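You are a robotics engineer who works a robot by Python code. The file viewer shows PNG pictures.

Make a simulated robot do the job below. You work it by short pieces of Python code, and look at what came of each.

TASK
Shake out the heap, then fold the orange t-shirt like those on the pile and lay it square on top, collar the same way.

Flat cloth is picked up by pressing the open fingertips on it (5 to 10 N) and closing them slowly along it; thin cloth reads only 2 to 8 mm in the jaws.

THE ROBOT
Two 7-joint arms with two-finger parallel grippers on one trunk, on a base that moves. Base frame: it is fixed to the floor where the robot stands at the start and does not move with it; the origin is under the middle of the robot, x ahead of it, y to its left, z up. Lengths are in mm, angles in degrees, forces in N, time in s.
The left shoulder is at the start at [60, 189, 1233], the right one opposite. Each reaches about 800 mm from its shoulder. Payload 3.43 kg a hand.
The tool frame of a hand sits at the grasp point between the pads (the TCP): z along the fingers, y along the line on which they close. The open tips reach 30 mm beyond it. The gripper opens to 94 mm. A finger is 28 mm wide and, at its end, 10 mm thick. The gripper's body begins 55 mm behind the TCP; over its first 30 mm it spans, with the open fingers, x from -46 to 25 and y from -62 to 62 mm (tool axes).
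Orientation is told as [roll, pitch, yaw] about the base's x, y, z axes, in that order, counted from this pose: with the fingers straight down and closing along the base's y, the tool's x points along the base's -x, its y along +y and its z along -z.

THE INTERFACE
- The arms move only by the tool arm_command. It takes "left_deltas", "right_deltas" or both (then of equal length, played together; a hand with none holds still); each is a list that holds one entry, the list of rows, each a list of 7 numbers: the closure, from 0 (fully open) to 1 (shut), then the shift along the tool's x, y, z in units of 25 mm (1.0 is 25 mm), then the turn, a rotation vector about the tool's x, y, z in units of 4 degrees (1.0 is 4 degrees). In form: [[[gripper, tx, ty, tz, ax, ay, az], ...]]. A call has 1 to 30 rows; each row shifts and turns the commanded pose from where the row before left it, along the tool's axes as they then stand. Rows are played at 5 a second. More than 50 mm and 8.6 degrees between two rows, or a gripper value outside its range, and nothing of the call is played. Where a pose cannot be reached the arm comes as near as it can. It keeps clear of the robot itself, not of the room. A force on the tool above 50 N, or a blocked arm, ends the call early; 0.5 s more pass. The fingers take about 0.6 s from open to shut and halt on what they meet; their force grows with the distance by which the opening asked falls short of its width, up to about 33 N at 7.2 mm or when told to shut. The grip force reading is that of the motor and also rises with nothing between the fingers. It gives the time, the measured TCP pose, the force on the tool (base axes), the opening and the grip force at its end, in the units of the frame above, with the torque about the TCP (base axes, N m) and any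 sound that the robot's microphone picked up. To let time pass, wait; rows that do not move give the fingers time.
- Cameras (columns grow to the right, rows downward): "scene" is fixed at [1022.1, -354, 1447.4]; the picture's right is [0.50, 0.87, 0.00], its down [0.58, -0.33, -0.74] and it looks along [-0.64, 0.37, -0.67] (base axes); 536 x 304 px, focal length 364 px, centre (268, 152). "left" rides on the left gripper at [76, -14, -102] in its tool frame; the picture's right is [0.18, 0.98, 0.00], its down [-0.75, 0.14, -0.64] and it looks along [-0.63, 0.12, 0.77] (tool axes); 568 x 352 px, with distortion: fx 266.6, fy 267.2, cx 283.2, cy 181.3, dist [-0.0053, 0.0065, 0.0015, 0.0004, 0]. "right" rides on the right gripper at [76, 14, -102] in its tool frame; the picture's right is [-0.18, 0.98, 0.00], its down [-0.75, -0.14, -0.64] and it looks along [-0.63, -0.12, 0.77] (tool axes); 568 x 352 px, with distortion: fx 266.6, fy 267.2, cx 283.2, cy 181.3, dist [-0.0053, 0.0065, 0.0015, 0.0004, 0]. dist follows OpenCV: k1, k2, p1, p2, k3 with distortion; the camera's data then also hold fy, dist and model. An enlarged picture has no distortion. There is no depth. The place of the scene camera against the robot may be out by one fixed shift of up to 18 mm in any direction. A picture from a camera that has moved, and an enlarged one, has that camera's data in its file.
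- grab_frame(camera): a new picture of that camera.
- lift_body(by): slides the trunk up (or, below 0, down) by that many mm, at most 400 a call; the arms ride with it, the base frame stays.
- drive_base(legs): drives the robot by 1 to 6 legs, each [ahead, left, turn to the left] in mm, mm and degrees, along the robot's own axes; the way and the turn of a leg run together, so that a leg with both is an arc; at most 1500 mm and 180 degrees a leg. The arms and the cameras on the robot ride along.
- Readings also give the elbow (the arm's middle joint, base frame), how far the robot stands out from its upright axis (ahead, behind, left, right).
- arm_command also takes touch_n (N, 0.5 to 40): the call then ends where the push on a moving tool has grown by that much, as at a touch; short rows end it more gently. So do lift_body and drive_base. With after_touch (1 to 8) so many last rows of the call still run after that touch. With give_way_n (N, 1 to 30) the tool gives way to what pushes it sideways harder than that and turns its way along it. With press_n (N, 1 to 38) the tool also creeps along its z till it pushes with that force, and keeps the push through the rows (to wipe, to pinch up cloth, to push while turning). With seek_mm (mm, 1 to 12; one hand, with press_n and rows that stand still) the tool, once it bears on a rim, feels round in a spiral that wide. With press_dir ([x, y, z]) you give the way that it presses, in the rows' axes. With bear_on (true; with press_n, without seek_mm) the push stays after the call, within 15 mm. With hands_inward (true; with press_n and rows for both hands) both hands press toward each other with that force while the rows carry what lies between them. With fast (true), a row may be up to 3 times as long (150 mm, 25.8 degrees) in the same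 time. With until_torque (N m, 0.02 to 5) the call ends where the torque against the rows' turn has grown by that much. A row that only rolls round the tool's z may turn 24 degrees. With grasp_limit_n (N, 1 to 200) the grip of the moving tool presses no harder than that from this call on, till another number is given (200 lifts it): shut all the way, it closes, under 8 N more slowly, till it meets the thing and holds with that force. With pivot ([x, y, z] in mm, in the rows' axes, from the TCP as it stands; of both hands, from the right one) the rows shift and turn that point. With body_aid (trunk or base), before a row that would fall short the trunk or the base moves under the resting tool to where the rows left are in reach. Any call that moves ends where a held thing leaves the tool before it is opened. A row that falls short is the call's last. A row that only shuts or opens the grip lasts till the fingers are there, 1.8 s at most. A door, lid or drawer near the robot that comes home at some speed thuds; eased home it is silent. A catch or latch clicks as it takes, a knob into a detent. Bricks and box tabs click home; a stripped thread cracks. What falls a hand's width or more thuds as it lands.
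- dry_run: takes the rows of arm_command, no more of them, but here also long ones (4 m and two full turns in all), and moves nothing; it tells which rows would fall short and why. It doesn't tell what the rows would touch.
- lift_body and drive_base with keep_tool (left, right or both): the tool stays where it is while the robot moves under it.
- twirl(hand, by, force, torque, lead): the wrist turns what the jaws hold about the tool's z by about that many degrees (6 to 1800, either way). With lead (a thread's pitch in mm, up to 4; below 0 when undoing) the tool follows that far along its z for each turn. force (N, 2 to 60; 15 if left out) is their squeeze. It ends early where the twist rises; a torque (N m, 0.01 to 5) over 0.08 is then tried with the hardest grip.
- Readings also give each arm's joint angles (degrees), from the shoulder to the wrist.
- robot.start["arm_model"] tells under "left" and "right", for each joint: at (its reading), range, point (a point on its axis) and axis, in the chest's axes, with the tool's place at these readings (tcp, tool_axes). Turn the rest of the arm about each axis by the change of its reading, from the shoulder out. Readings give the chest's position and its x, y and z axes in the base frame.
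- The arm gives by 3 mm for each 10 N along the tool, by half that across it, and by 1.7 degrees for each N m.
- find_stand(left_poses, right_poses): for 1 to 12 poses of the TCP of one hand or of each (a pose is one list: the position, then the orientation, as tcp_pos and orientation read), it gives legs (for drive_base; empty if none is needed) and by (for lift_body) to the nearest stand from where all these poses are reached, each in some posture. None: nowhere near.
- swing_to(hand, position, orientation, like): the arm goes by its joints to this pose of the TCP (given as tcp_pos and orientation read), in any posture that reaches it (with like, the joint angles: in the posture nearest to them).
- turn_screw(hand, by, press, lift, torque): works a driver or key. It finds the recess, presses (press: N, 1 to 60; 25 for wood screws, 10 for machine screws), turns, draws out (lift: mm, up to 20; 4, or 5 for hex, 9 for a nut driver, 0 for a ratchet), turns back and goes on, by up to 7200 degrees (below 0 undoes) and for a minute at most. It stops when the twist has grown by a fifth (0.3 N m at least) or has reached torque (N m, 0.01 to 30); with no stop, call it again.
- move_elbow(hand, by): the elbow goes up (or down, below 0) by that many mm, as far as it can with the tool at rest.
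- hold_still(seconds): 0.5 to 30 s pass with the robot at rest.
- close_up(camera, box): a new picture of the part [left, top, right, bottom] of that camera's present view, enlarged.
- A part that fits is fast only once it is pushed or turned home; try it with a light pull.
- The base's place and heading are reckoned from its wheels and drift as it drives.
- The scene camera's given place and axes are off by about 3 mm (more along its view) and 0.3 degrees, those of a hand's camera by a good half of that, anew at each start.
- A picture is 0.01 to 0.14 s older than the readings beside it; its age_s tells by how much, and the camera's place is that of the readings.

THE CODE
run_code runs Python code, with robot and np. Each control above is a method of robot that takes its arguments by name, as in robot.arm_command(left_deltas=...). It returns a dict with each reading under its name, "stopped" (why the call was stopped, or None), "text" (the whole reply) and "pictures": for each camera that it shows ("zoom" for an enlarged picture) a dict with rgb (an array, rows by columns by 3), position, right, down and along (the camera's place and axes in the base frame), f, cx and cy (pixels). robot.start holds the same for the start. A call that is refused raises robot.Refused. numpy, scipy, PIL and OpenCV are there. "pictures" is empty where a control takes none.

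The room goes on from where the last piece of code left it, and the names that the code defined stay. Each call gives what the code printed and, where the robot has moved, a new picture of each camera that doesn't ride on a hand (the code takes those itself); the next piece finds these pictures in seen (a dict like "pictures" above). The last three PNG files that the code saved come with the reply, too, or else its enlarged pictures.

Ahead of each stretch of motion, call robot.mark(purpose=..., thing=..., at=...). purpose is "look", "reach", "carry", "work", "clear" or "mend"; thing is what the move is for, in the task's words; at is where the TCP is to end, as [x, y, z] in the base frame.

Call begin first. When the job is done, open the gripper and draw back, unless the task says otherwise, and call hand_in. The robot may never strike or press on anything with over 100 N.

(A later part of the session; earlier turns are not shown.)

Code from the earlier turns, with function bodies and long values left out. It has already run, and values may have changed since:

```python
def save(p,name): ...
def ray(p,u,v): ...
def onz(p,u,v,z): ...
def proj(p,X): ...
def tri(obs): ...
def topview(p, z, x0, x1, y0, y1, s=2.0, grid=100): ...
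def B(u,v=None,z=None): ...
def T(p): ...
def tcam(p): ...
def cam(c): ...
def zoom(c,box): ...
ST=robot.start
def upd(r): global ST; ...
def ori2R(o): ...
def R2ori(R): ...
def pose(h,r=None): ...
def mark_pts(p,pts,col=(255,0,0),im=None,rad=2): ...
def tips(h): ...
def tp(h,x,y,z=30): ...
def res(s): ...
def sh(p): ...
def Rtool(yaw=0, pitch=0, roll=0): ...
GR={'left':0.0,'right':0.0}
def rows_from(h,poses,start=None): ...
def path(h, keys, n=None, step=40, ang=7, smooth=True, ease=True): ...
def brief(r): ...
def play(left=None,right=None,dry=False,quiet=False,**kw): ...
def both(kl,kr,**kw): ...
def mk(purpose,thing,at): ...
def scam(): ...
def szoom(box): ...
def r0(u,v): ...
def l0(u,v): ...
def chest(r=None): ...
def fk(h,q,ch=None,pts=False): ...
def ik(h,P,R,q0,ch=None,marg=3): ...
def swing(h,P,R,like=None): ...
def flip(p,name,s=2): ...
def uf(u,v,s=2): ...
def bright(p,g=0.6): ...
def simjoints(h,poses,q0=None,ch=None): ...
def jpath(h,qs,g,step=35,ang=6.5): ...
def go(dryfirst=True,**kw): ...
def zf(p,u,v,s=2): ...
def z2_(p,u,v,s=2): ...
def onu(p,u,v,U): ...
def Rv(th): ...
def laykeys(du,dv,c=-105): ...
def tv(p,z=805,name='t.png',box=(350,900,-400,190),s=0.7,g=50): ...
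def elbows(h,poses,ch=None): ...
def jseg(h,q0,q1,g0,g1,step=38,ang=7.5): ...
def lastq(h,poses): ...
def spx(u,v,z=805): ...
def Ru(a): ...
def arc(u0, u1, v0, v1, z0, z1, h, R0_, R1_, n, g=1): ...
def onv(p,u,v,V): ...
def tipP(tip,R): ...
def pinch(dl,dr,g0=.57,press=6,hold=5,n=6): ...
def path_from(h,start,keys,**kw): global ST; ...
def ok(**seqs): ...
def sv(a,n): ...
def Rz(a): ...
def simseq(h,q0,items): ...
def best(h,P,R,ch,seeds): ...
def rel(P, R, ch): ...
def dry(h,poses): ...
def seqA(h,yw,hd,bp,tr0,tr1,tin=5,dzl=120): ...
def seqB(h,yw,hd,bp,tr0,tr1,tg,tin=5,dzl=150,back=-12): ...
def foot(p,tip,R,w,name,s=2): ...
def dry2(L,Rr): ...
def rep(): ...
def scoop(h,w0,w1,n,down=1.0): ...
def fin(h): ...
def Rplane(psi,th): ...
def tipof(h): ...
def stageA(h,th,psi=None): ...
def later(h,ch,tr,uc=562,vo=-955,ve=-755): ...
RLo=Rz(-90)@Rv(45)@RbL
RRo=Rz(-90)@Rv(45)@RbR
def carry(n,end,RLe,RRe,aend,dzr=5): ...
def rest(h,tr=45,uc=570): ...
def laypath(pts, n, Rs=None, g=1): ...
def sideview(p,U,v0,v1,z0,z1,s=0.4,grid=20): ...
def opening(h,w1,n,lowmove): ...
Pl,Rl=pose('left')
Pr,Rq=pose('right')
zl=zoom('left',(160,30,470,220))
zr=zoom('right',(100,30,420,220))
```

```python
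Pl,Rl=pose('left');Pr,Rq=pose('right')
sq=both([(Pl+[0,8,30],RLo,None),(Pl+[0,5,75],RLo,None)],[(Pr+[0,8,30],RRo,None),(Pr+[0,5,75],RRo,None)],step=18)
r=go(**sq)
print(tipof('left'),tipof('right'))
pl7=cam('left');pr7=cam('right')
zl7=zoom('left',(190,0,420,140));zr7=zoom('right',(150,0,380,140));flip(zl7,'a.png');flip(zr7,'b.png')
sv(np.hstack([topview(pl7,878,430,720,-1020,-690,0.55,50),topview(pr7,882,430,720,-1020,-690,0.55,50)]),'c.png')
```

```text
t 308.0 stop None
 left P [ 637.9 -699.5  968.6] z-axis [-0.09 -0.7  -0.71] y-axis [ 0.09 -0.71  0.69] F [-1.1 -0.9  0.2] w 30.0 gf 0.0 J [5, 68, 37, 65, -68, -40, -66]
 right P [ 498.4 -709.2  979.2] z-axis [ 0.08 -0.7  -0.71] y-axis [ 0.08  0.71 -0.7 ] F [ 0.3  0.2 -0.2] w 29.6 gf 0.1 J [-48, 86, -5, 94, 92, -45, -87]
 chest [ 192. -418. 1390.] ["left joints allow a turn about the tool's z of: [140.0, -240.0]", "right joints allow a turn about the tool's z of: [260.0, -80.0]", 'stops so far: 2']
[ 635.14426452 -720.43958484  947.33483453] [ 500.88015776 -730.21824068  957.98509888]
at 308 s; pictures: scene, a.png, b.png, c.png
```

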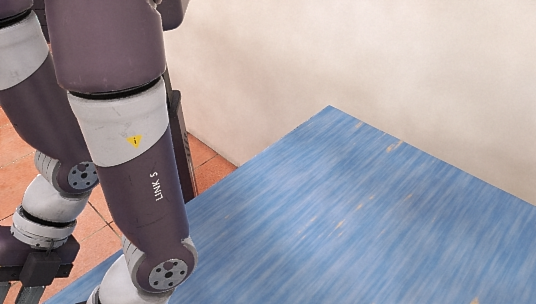

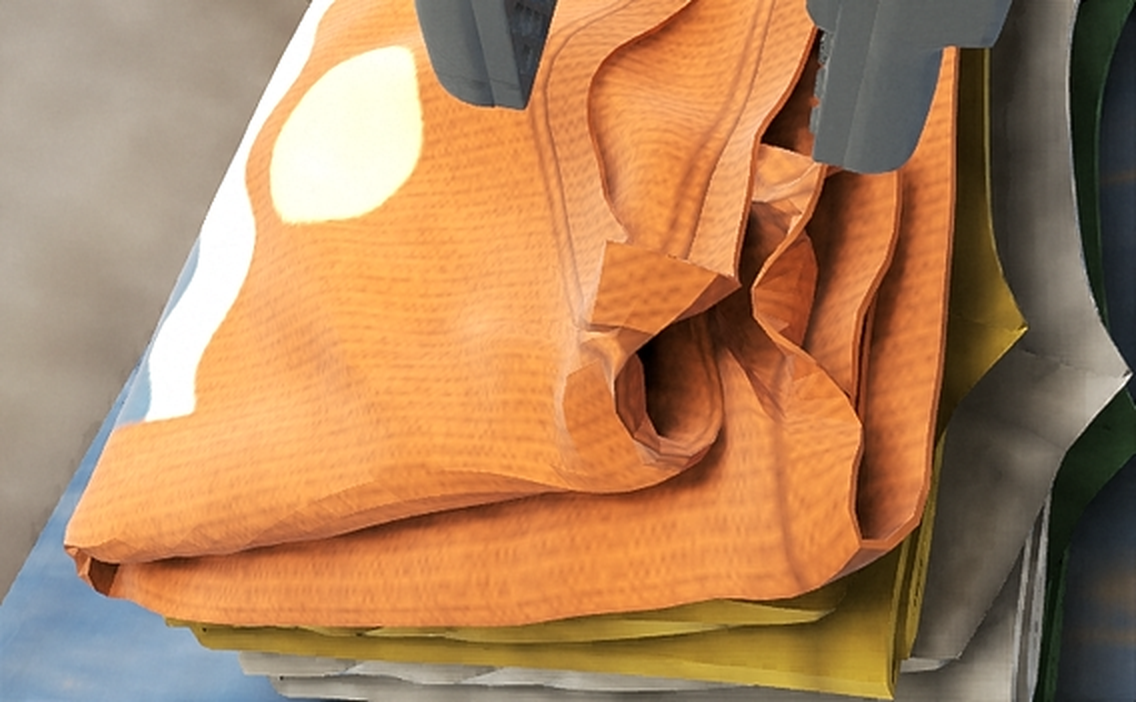

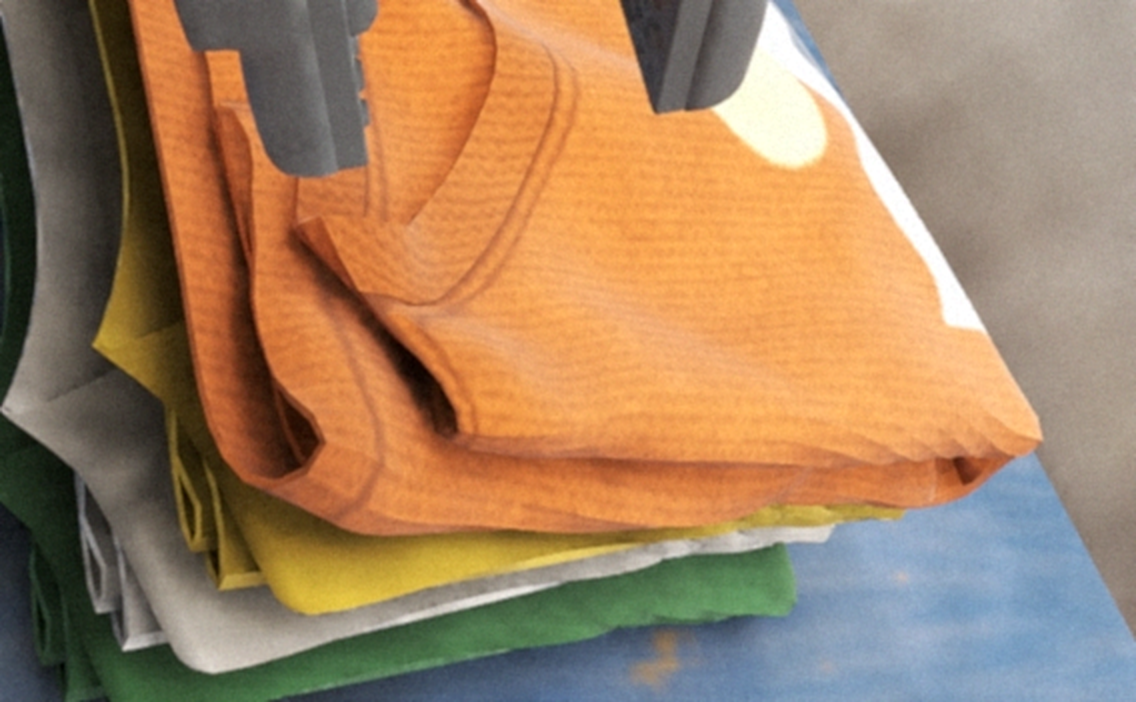

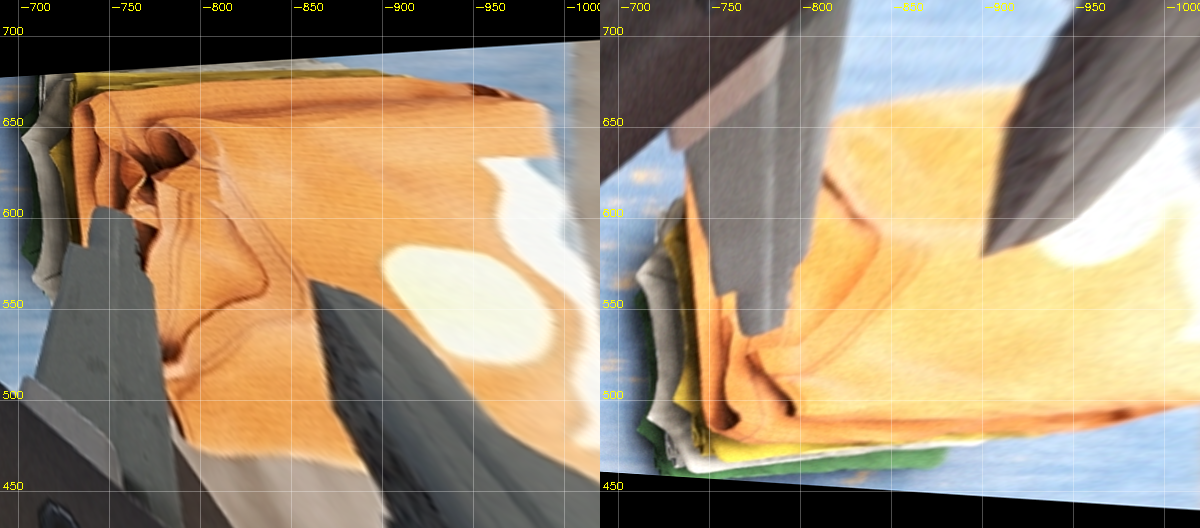

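```python
flip(pl7,'a.png');flip(pr7,'b.png')
# previous zooms zl, zr (lower pose) with the present ones
for n,o in (('L neck tip',[zf(zl,388,266),zf(zl7,609,242)]),('L neck back corner',[zf(zl,489,280),zf(zl7,739,280)]),('L shoulder seam',[zf(zl,372,333),zf(zl7,585,328)]),
 ('L roll bottom',[zf(zl,432,440),zf(zl7,672,462)]),('L hem corner',[zf(zl,546,478),zf(zl7,862,543)]),('L fold corner',[zf(zl,32,580),zf(zl7,66,546)]),('L disc',[zf(zl,266,252),zf(zl7,346,135)]),('L print corner',[zf(zl,132,470),zf(zl7,194,413)]),
 ('R shoulder',[zf(zr,712,425),zf(zr7,457,434)]),('R fold corner',[zf(zr,1083,498),zf(zr7,1041,440)]),('R hem',[zf(zr,628,411),zf(zr7,324,443)]),('R neck',[zf(zr,558,267),zf(zr7,296,230)]),('R print corner',[zf(zr,1003,405),zf(zr7,945,322)])):
    X,e=tri(o);print(n,X.round(),np.round(e,1))
```

```text
L neck tip [ 623. -787.  896.] [0.1 0.1]
L neck back corner [ 626. -765.  885.] [0.7 0.7]
L shoulder seam [ 634. -794.  890.] [0.9 0.9]
L roll bottom [ 648. -784.  873.] [0.6 0.6]
L hem corner [ 660. -745.  870.] [0.2 0.2]
L fold corner [ 665. -976.  882.] [0.4 0.4]
L disc [ 574. -908.  895.] [0.1 0.1]
L print corner [ 636. -939.  884.] [0.3 0.3]
R shoulder [ 490. -794.  885.] [0.2 0.2]
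R fold corner [ 491. -981.  901.] [0.3 0.3]
R hem [ 487. -765.  885.] [0.2 0.2]
R neck [ 526. -772.  879.] [0. 0.]
R print corner [ 518. -958.  903.] [0.2 0.2]
at 308 s; pictures: a.png, b.png
```

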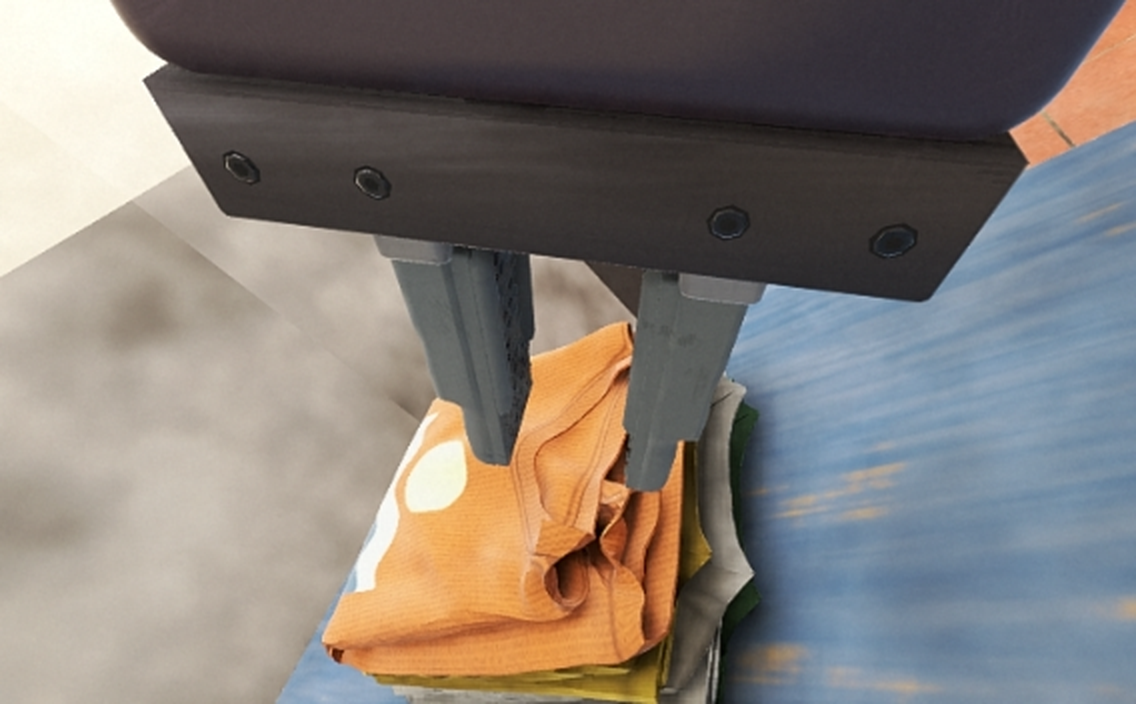

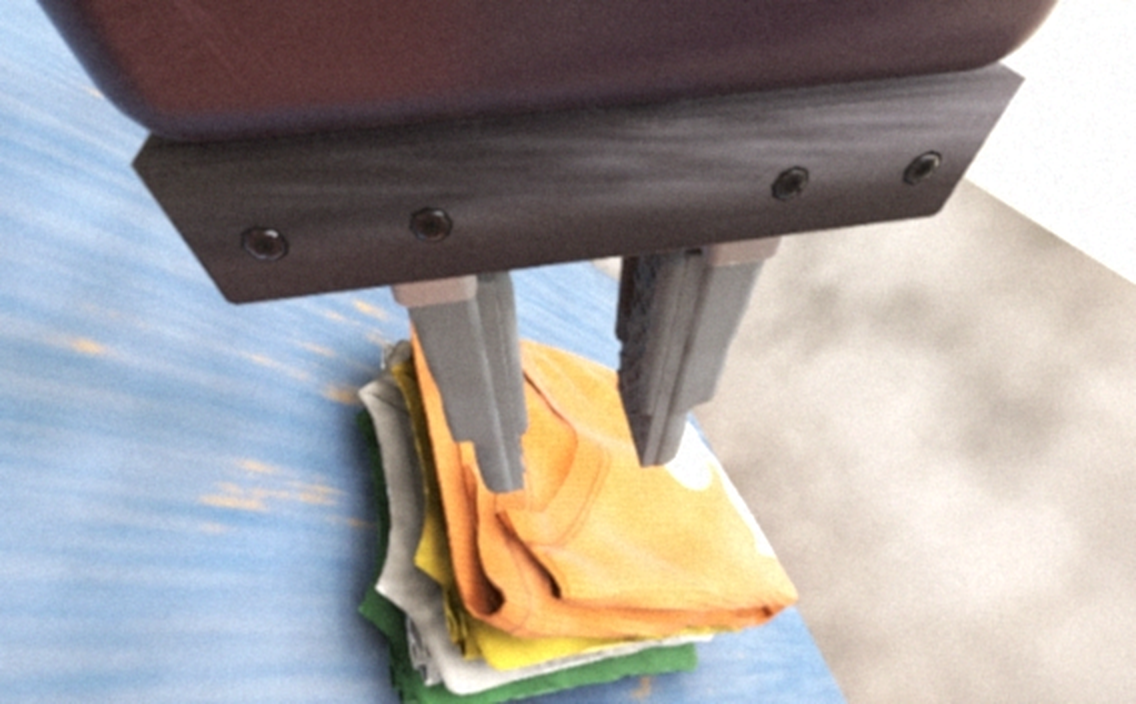

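```python
za=zoom('left',(240,30,335,110));zb=zoom('right',(275,35,370,115));flip(za,'a.png',2);flip(zb,'b.png',2)
print(za['rgb'].shape)
for tr in (45,55,65):
    Ra=Rz(-90)@Rv(tr)@Ru(-3)@Rtool(-90);Rb=Rz(-90)@Rv(tr)@Ru(3)@Rtool(90)
    L=[(tipP((638,v,z),Ra),Ra,.6) for v,z in ((-770,900),(-810,882),(-775,884),(-720,880),(-715,960))]
    Rr=[(tipP((503,v,z),Rb),Rb,.6) for v,z in ((-775,900),(-815,884),(-785,886),(-730,885),(-725,960))]
    print(tr,dry2(L,Rr))
```

```text
(351, 568, 3)
45 every row is in reach
55 every row is in reach
65 right hand would fall short: row 3, 4, 5 (row 3: the arm would meet the robot's body; short by 29.0 mm and 0.0 degrees; another posture of the arm reaches the last pose; with body_aid the robot looks for a place from which the rows are in reach)
at 308 s; pictures: scene, a.png, b.png
```

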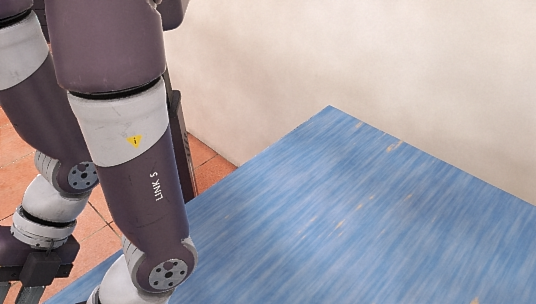

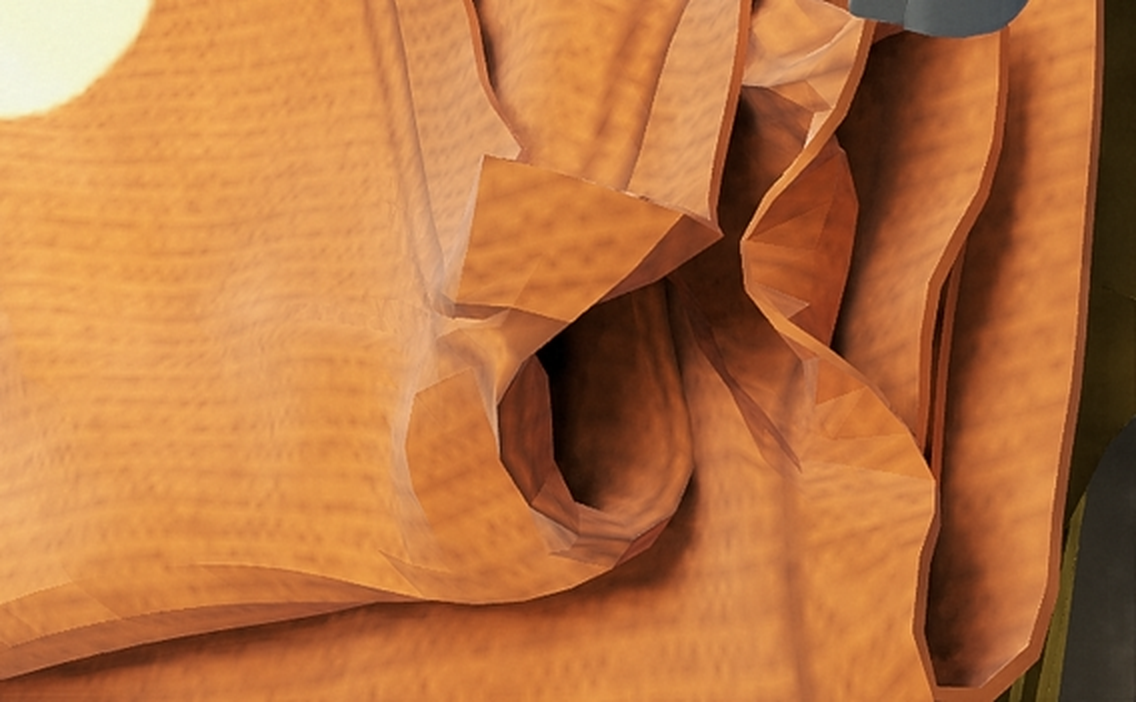

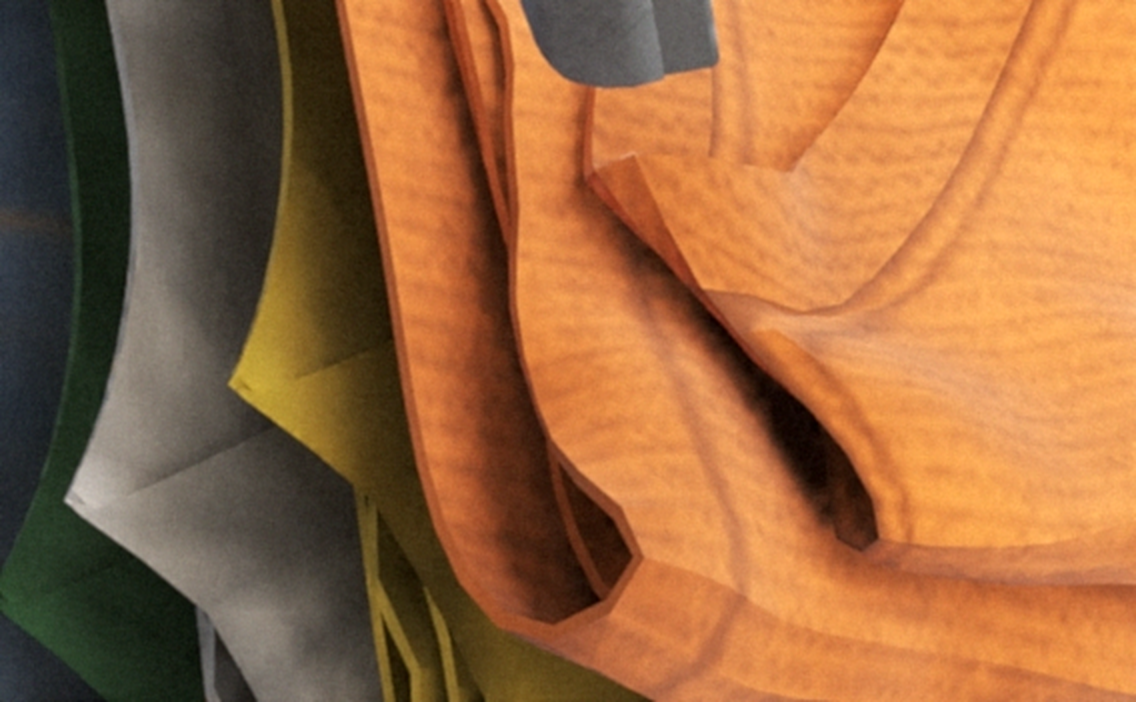

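```python
RLm=Rz(-90)@Rv(55)@Ru(-3)@Rtool(-90);RRm=Rz(-90)@Rv(55)@Ru(3)@Rtool(90)
def lowP(pad,R,w):
    e=R[:,1]*np.sign(R[2,1]);return (tipP(np.array(pad,float)+e*w/2,R),R,1-w/94)
mk('mend','orange t-shirt, draw the collar half straight',lowP((642,-800,869),RLm,38)[0])
sq=both([lowP((642,-752,903),RLm,38),lowP((642,-775,874),RLm,38)],[lowP((503,-757,908),RRm,34),lowP((503,-779,879),RRm,34)],step=12)
r=go(**sq)
print(tipof('left'),tipof('right'))
zl=zoom('left',(170,50,420,205));zr=zoom('right',(150,50,400,205));flip(zl,'a.png');flip(zr,'b.png')
```

```text
t 310.4 stop None
 left P [ 643.6 -760.9  907.4] z-axis [-0.06 -0.82 -0.57] y-axis [-0.   -0.57  0.82] F [-1.5 -0.7  1.2] w 39.0 gf 0.2 J [1, 93, 27, 41, -64, -45, -68]
 right P [ 501.2 -764.3  909.9] z-axis [ 0.05 -0.82 -0.57] y-axis [ 0.    0.57 -0.82] F [-0.   0.2  0.1] w 32.8 gf 0.0 J [-44, 106, -8, 71, 94, -55, -100]
 chest [ 192. -418. 1390.] ["left joints allow a turn about the tool's z of: [120.0, -240.0]", "right joints allow a turn about the tool's z of: [270.0, -70.0]", 'stops so far: 2']
[ 641.90676675 -785.44520198  890.28704135] [ 502.64989168 -788.90195794  892.78612878]
at 310 s; pictures: scene, a.png, b.png
```

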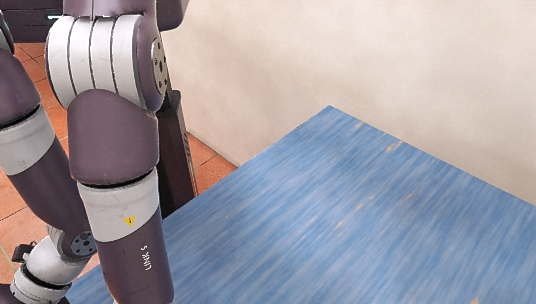

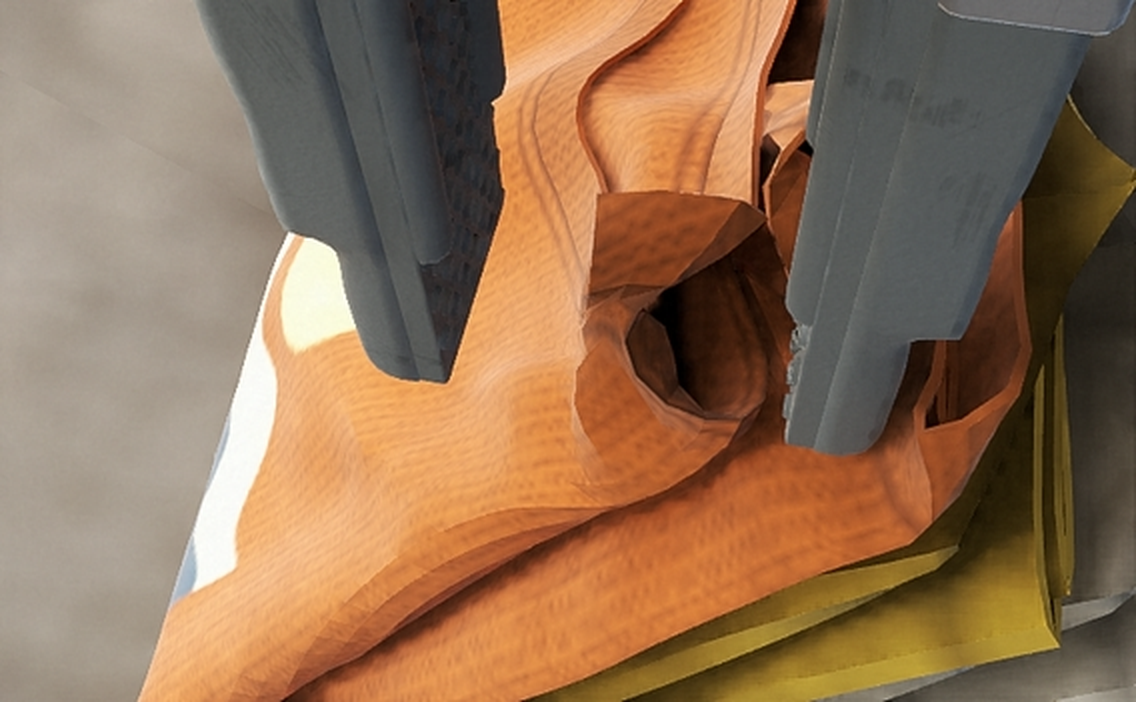

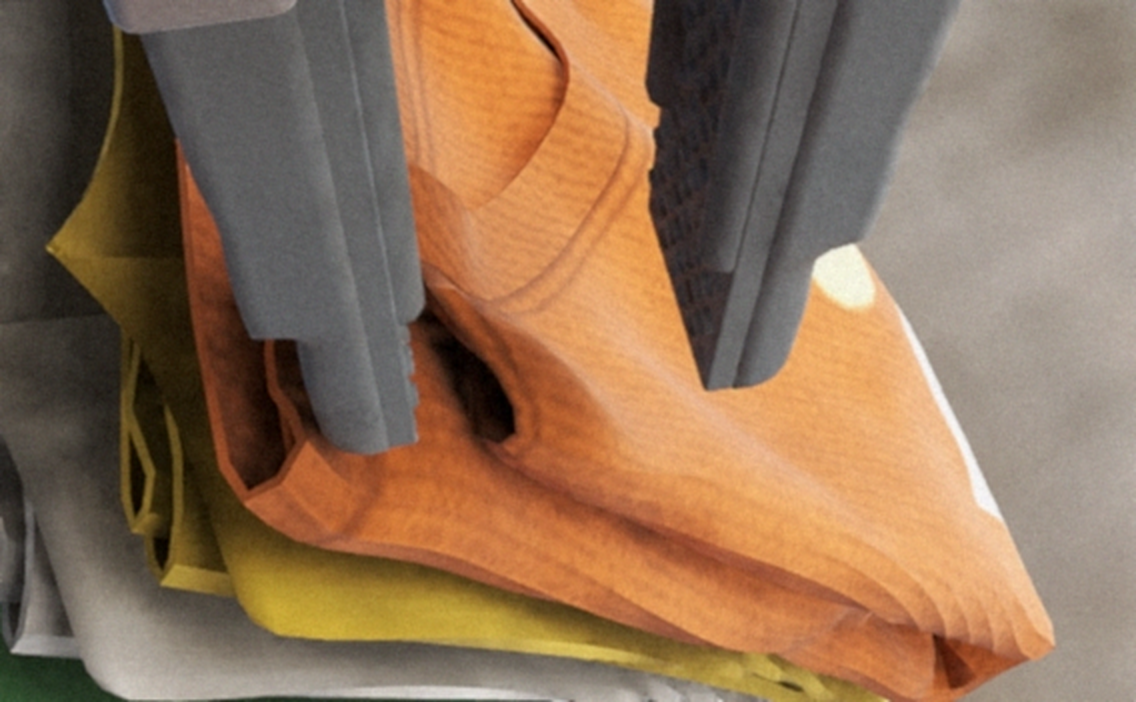

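```python
sq=both([lowP((641,-780,868),RLm,38),lowP((641,-799,866),RLm,38)],[lowP((504,-786,874),RRm,34),lowP((504,-805,872),RRm,34)],step=5)
r=go(**sq)
print(tipof('left'),tipof('right'))
zl=zoom('left',(170,50,420,205));zr=zoom('right',(150,50,400,205));flip(zl,'a.png');flip(zr,'b.png')
```

```text
t 312.3 stop None
 left P [ 644.3 -782.9  904.5] z-axis [-0.05 -0.82 -0.57] y-axis [-0.   -0.57  0.82] F [-1.7  5.9 16.4] w 37.4 gf 0.2 J [-2, 99, 21, 37, -66, -42, -62]
 right P [ 502.1 -788.   905.7] z-axis [ 0.06 -0.82 -0.57] y-axis [ 0.    0.58 -0.82] F [0.5 2.  3.1] w 32.4 gf 0.1 J [-40, 107, -8, 69, 90, -54, -101]
 chest [ 190. -415. 1390.] ["left joints allow a turn about the tool's z of: [130.0, -240.0]", "right joints allow a turn about the tool's z of: [270.0, -70.0]", 'stops so far: 2']
[ 642.68477388 -807.44573002  887.38526835] [ 503.95244259 -812.52154745  888.46255725]
at 312 s; pictures: scene, a.png, b.png
```

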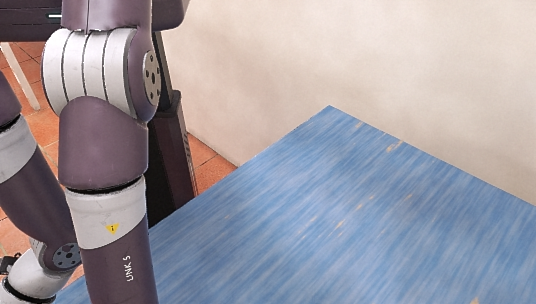

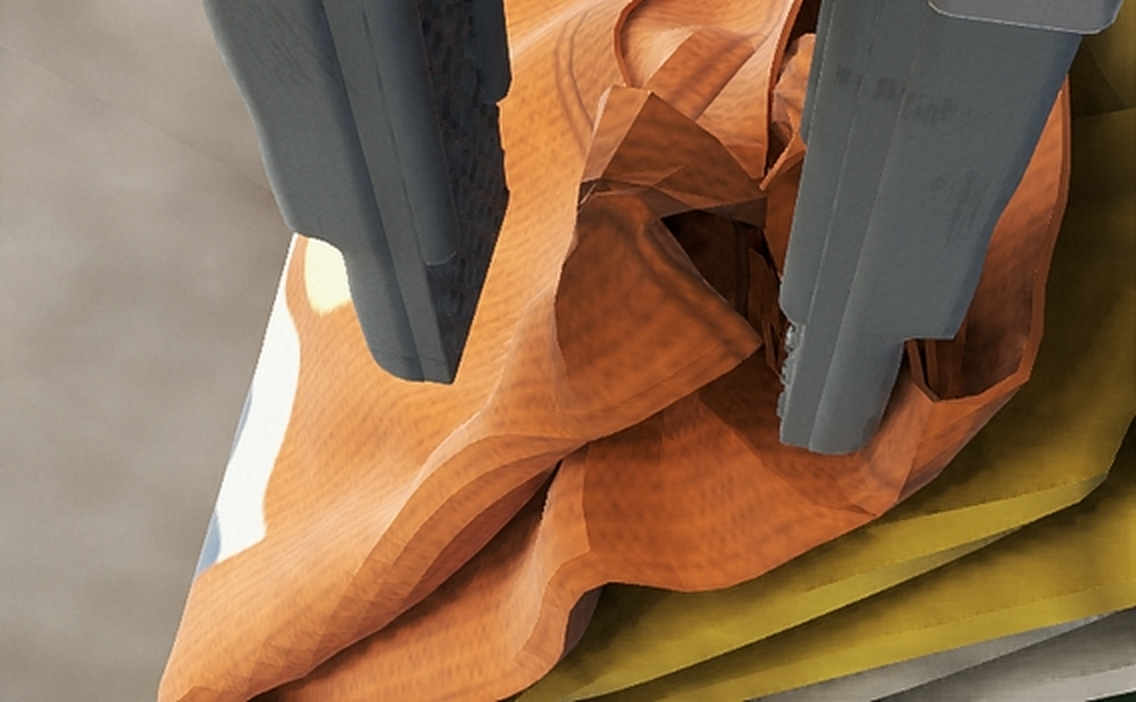

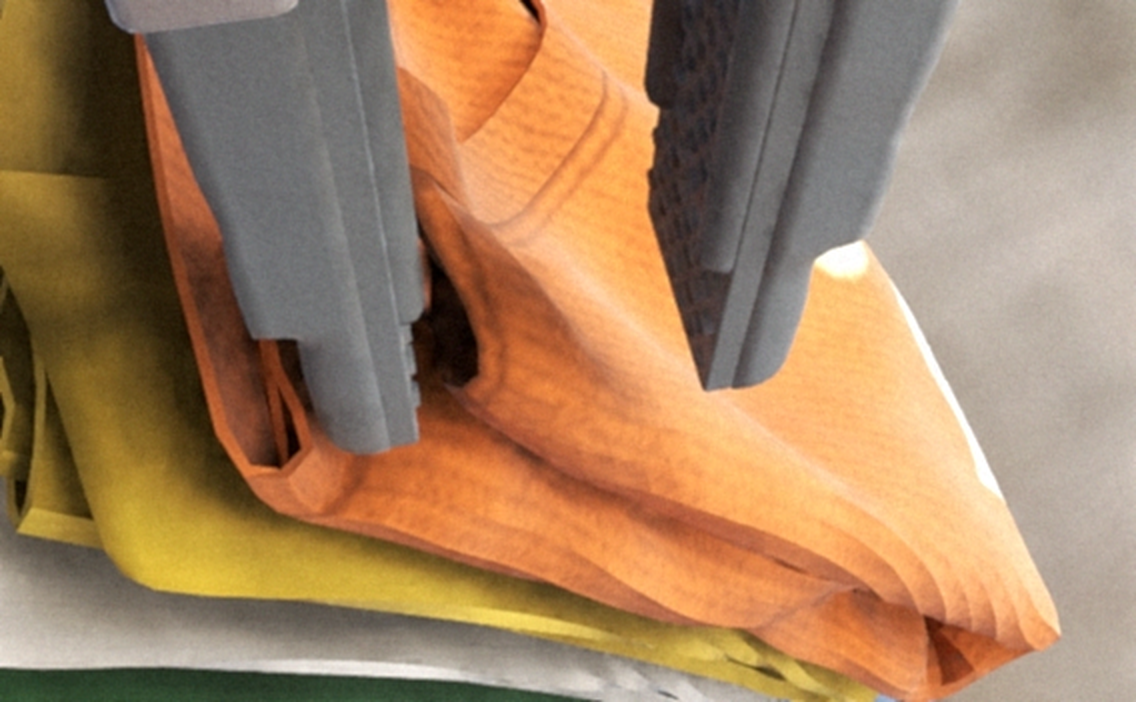

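```python
def padinfo(h):
    P,R=pose(h);e=R[:,1]*np.sign(R[2,1]);w=ST[h+'_grip_width'];c=P+30*R[:,2];return c,e,R[:,2],w
for h,p,pts in (('left',zl,[('corner',762,347,650),('cave top',655,218,638),('seam',583,195,634),('tip',612,87,623),('back corner',765,190,626),('hem corner',935,400,660),('ridge',588,550,668),('ridge top',585,455,655),('fold',160,690,665)]),('right',zr,[('corner',462,388,490),('neck',400,70,526),('seam',415,170,515),('hem',283,468,487),('fold',1058,635,491)])):
    c,e,z,w=padinfo(h);print(h,'lower',(c-e*w/2).round(),'upper',(c+e*w/2).round())
    for n,x,y,U in pts:
        X=onu(*zf(p,x,y),U);print('  ',n,X.round(),'depth in slot %.0f, above lower pad %.0f'%(-(X-c)@z,(X-c)@e+w/2))
pl8=cam('left');pr8=cam('right')
a=zoom('left',(140,0,460,200));b=zoom('right',(110,0,430,200));flip(a,'a.png');flip(b,'b.png')
sv(np.vstack([sideview(pl8,668,-1040,-700,790,920,.33),sideview(pr8,490,-1040,-700,790,920,.33)]),'c.png')
```

```text
left lower [ 643. -797.  872.] upper [ 643. -818.  903.]
   corner [ 650. -790.  877.] depth in slot 9, above lower pad -0
   cave top [ 638. -794.  892.] depth in slot 14, above lower pad 15
   seam [ 634. -801.  898.] depth in slot 11, above lower pad 24
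   tip [ 623. -794.  902.] depth in slot 18, above lower pad 23
   back corner [ 626. -792.  878.] depth in slot 7, above lower pad 2
   hem corner [ 660. -771.  869.] depth in slot 21, above lower pad -17
   ridge [ 668. -817.  879.] depth in slot -11, above lower pad 17
   ridge top [ 655. -821.  880.] depth in slot -15, above lower pad 20
   fold [ 665. -960.  886.] depth in slot -125, above lower pad 105
right lower [ 504. -803.  875.] upper [ 504. -822.  902.]
   corner [ 490. -801.  886.] depth in slot 8, above lower pad 8
   neck [ 526. -788.  893.] depth in slot 22, above lower pad 6
   seam [ 515. -793.  890.] depth in slot 16, above lower pad 6
   hem [ 487. -794.  865.] depth in slot 3, above lower pad -13
   fold [ 491. -988.  902.] depth in slot -135, above lower pad 128
at 312 s; pictures: a.png, b.png, c.png
```

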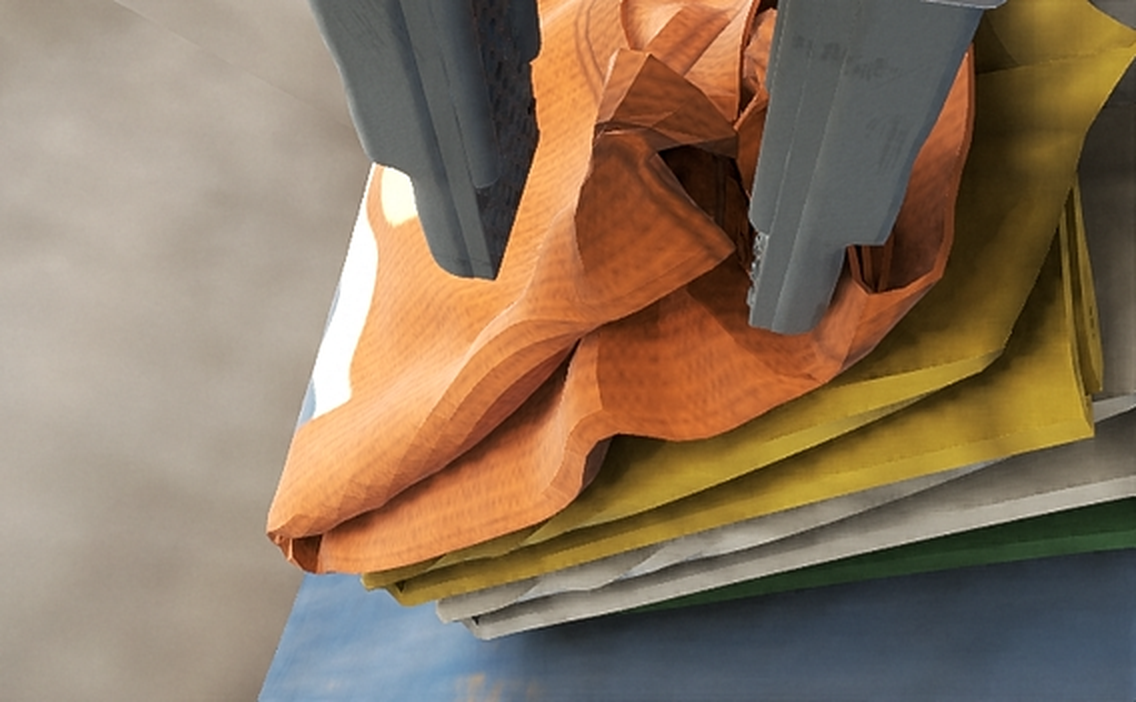

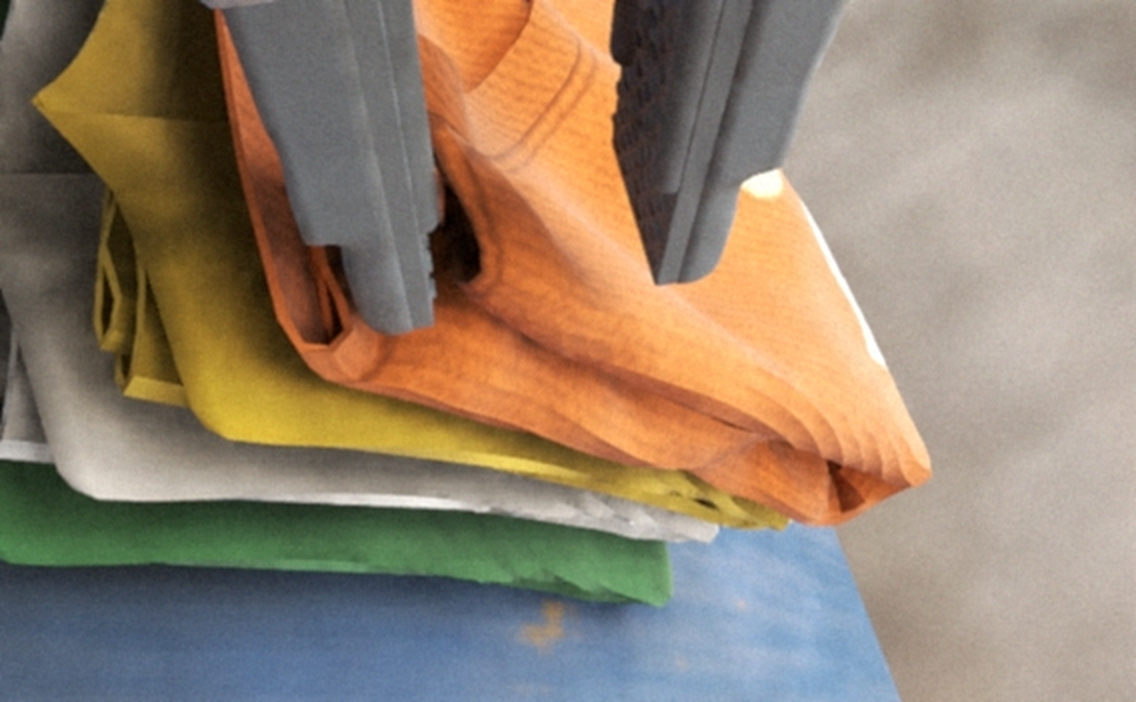

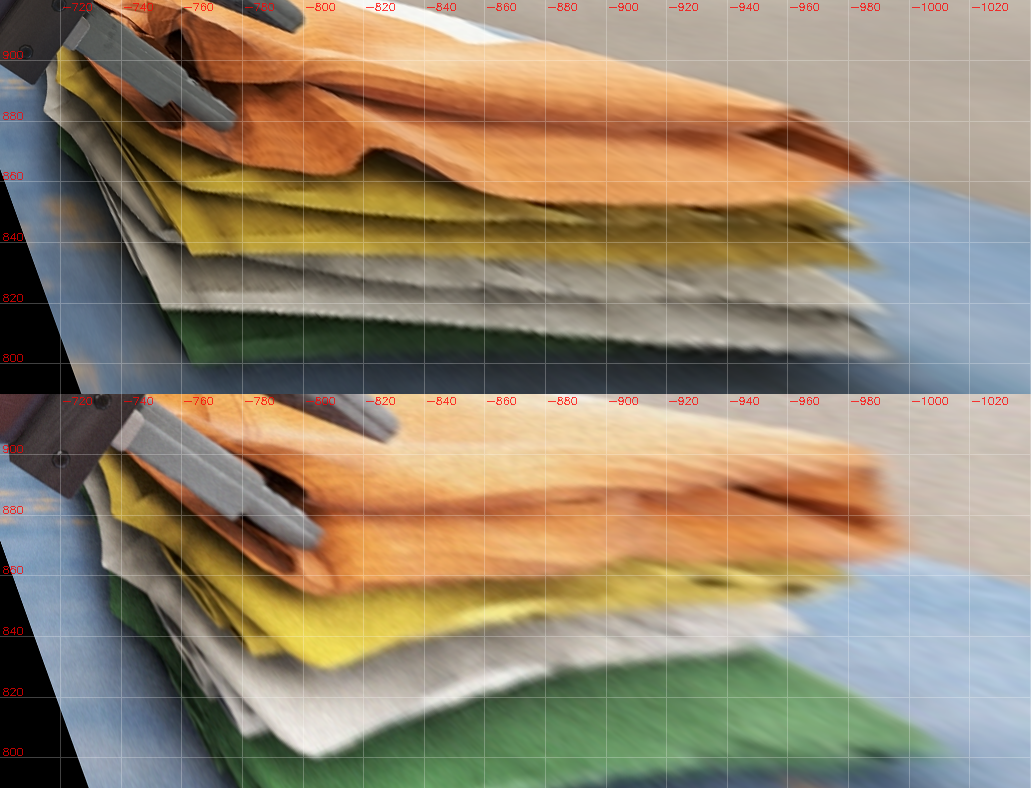

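```python
def closing(h,n,dz=0,wend=4):
    P,R=pose(h);e=R[:,1]*np.sign(R[2,1]);w0=ST[h+'_grip_width'];out=[(P+[0,0,dz],R,GR[h])]
    for t in np.linspace(0,1,n+1)[1:]:
        D=(w0-wend)*t;out.append((P+[0,0,dz]-e*D/2*0.9,R,1-(w0-D)/94))
    return out+[(out[-1][0],R,1.0)]*3
r=go(left=closing('left',7,4.5),right=closing('right',7,0))
for h in ('left','right'):
    c,e,z,w=padinfo(h);print(h,'lower',(c-e*w/2).round(1))
zl=zoom('left',(170,50,420,205));zr=zoom('right',(150,50,400,205));flip(zl,'a.png');flip(zr,'b.png')
```

```text
t 319.9 stop None
 left P [ 642.8 -778.5  892.6] z-axis [-0.05 -0.82 -0.56] y-axis [ 0.   -0.56  0.83] F [-0.8 -2.9  5. ] w 6.2 gf 16.1 J [-1, 101, 21, 36, -65, -43, -64]
 right P [ 502.8 -783.   893.6] z-axis [ 0.06 -0.82 -0.57] y-axis [-0.    0.57 -0.82] F [-0.3 -1.6  4.1] w 3.5 gf 31.0 J [-41, 110, -8, 66, 92, -55, -103]
 chest [ 191. -418. 1390.] ["left joints allow a turn about the tool's z of: [120.0, -240.0]", "right joints allow a turn about the tool's z of: [280.0, -60.0]", 'stops so far: 2']
left lower [ 641.3 -801.4  873.1]
right lower [ 504.4 -806.6  875.1]
at 320 s; pictures: scene, a.png, b.png
```

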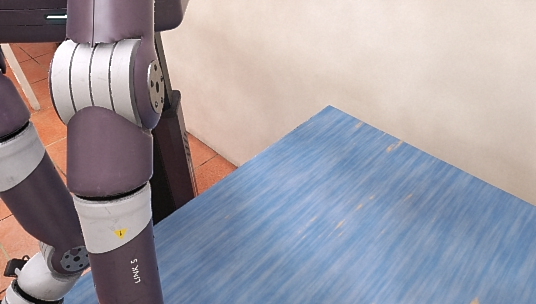

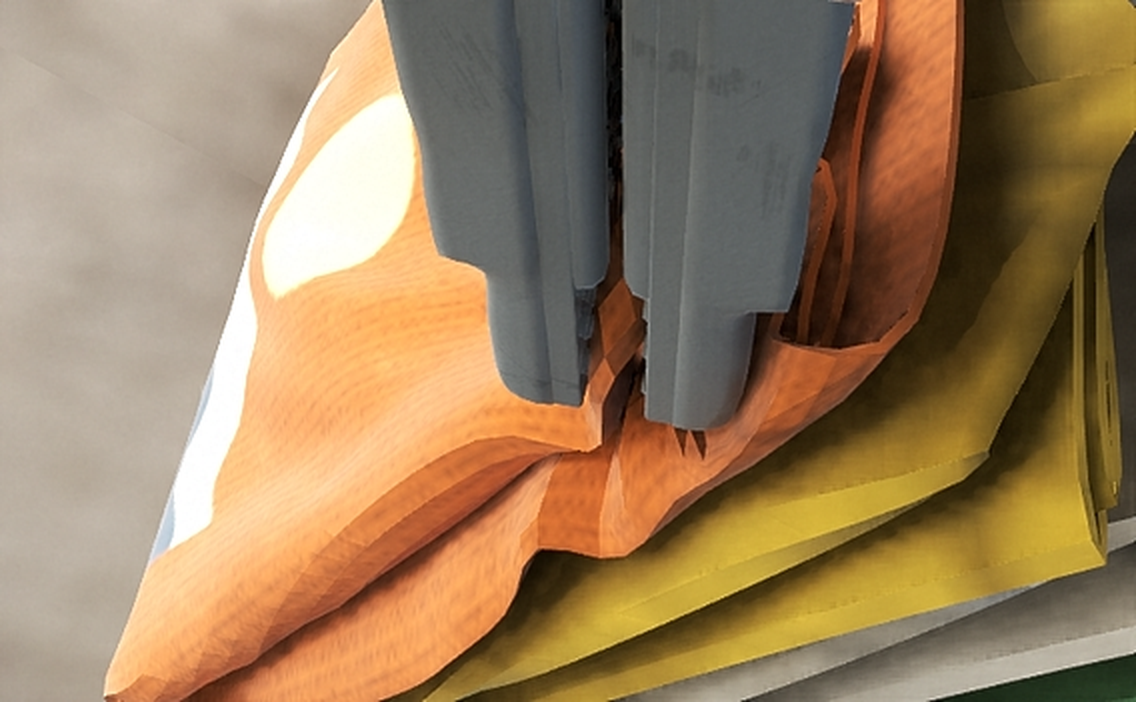

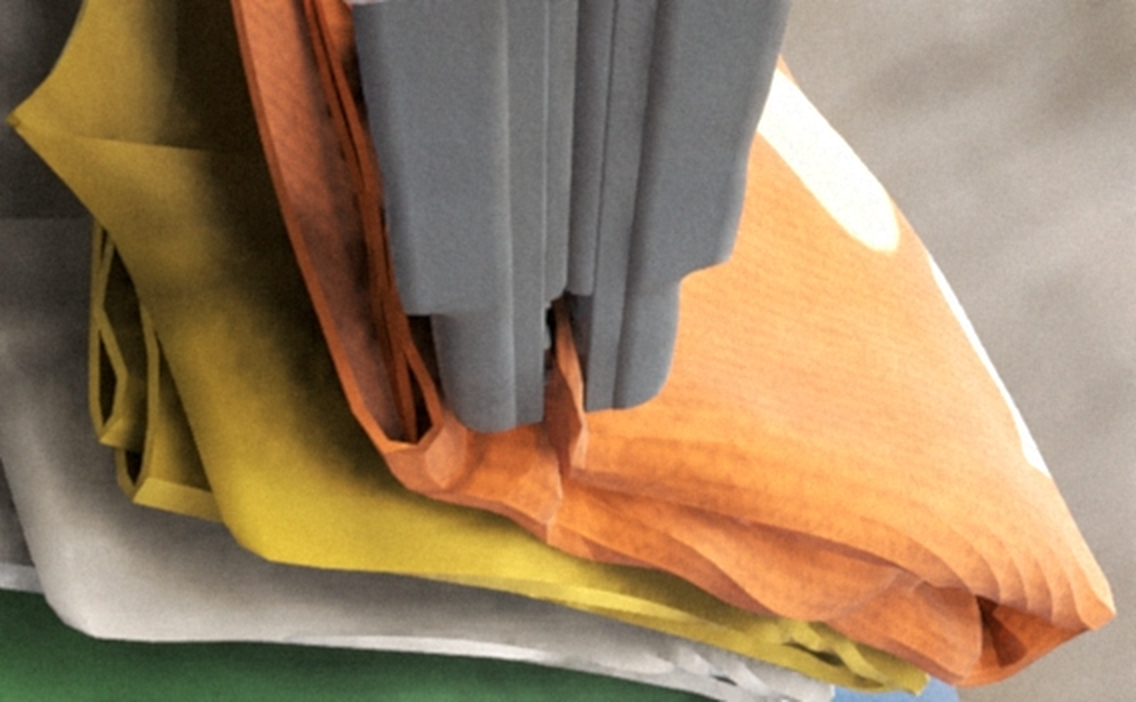

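```python
Pl,Rl=pose('left');Pr,Rq=pose('right')
r=go(left=path('left',[(Pl+[0,25,.5],Rl,1)],n=7),right=path('right',[(Pr+[0,22,0],Rq,1)],n=7))
for h in ('left','right'):
    c,e,z,w=padinfo(h);print(h,'lower',(c-e*w/2).round(1))
zl=zoom('left',(160,40,440,215));zr=zoom('right',(130,40,410,215));flip(zl,'a.png');flip(zr,'b.png')
```

```text
t 322.4 stop None
 left P [ 642.5 -753.4  893. ] z-axis [-0.05 -0.82 -0.56] y-axis [ 0.   -0.56  0.83] F [-1.5 -3.6  3.6] w 6.2 gf 15.6 J [1, 97, 26, 39, -64, -46, -68]
 right P [ 502.5 -761.3  893.8] z-axis [ 0.06 -0.82 -0.57] y-axis [-0.    0.57 -0.82] F [ 0.1 -2.1  3.3] w 3.5 gf 31.2 J [-44, 110, -8, 66, 95, -56, -102]
 chest [ 191. -419. 1390.] ["left joints allow a turn about the tool's z of: [120.0, -240.0]", "right joints allow a turn about the tool's z of: [280.0, -60.0]", 'stops so far: 2']
left lower [ 641.1 -776.4  873.5]
right lower [ 504.1 -785.   875.3]
at 323 s; pictures: scene, a.png, b.png
```

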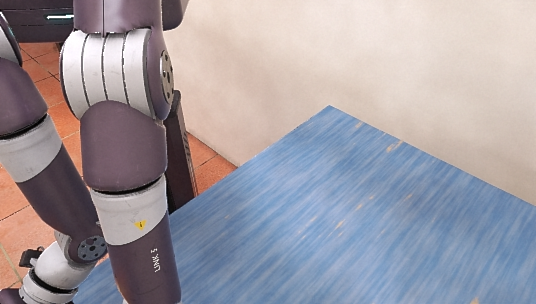

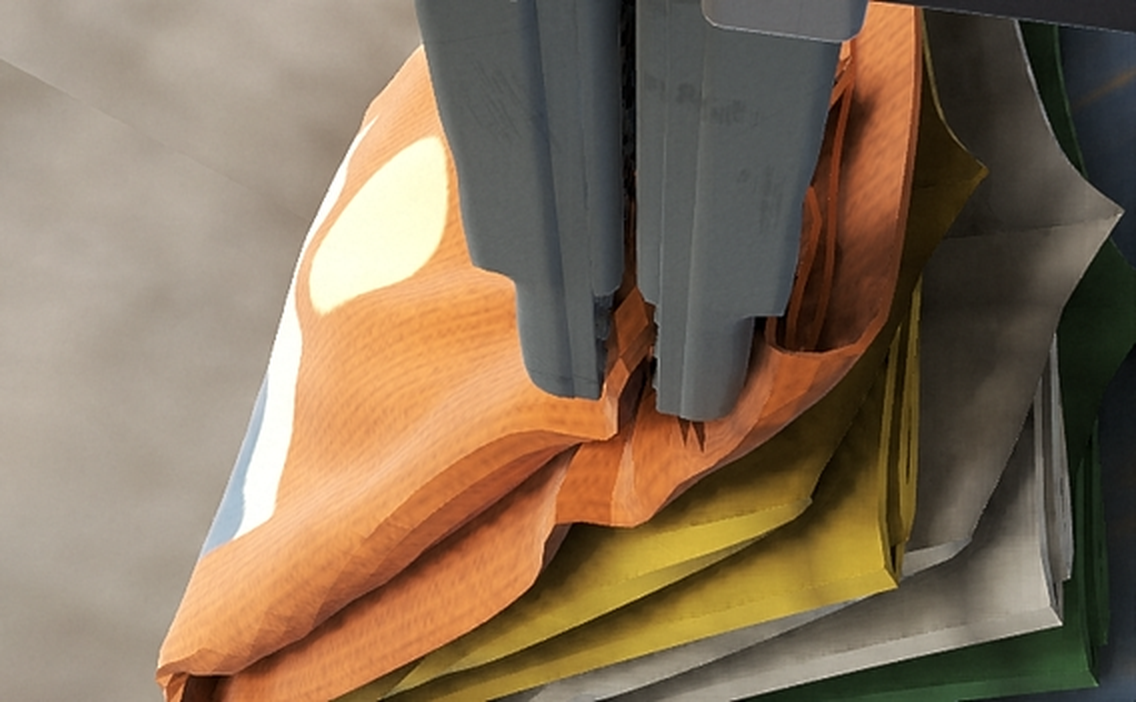

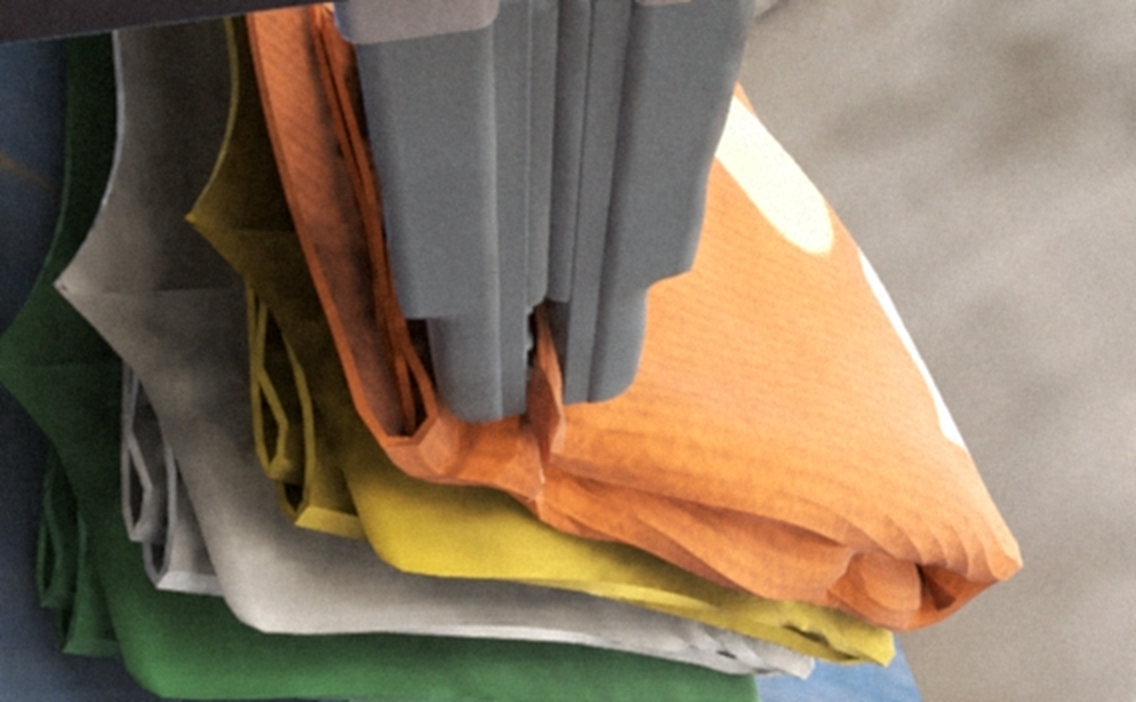

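```python
pl9=cam('left');pr9=cam('right')
a=zoom('left',(140,0,460,200));b=zoom('right',(110,0,430,200));flip(a,'a.png');flip(b,'b.png')
sv(np.vstack([sideview(a,670,-1040,-700,790,920,.33),sideview(b,490,-1040,-700,790,920,.33)]),'c.png')
print(pl9['position'],pr9['position'])
```

```text
[ 723.30826776 -663.09876323  935.5       ] [ 420.43473059 -673.19581647  939.3       ]
at 323 s; pictures: a.png, b.png, c.png
```

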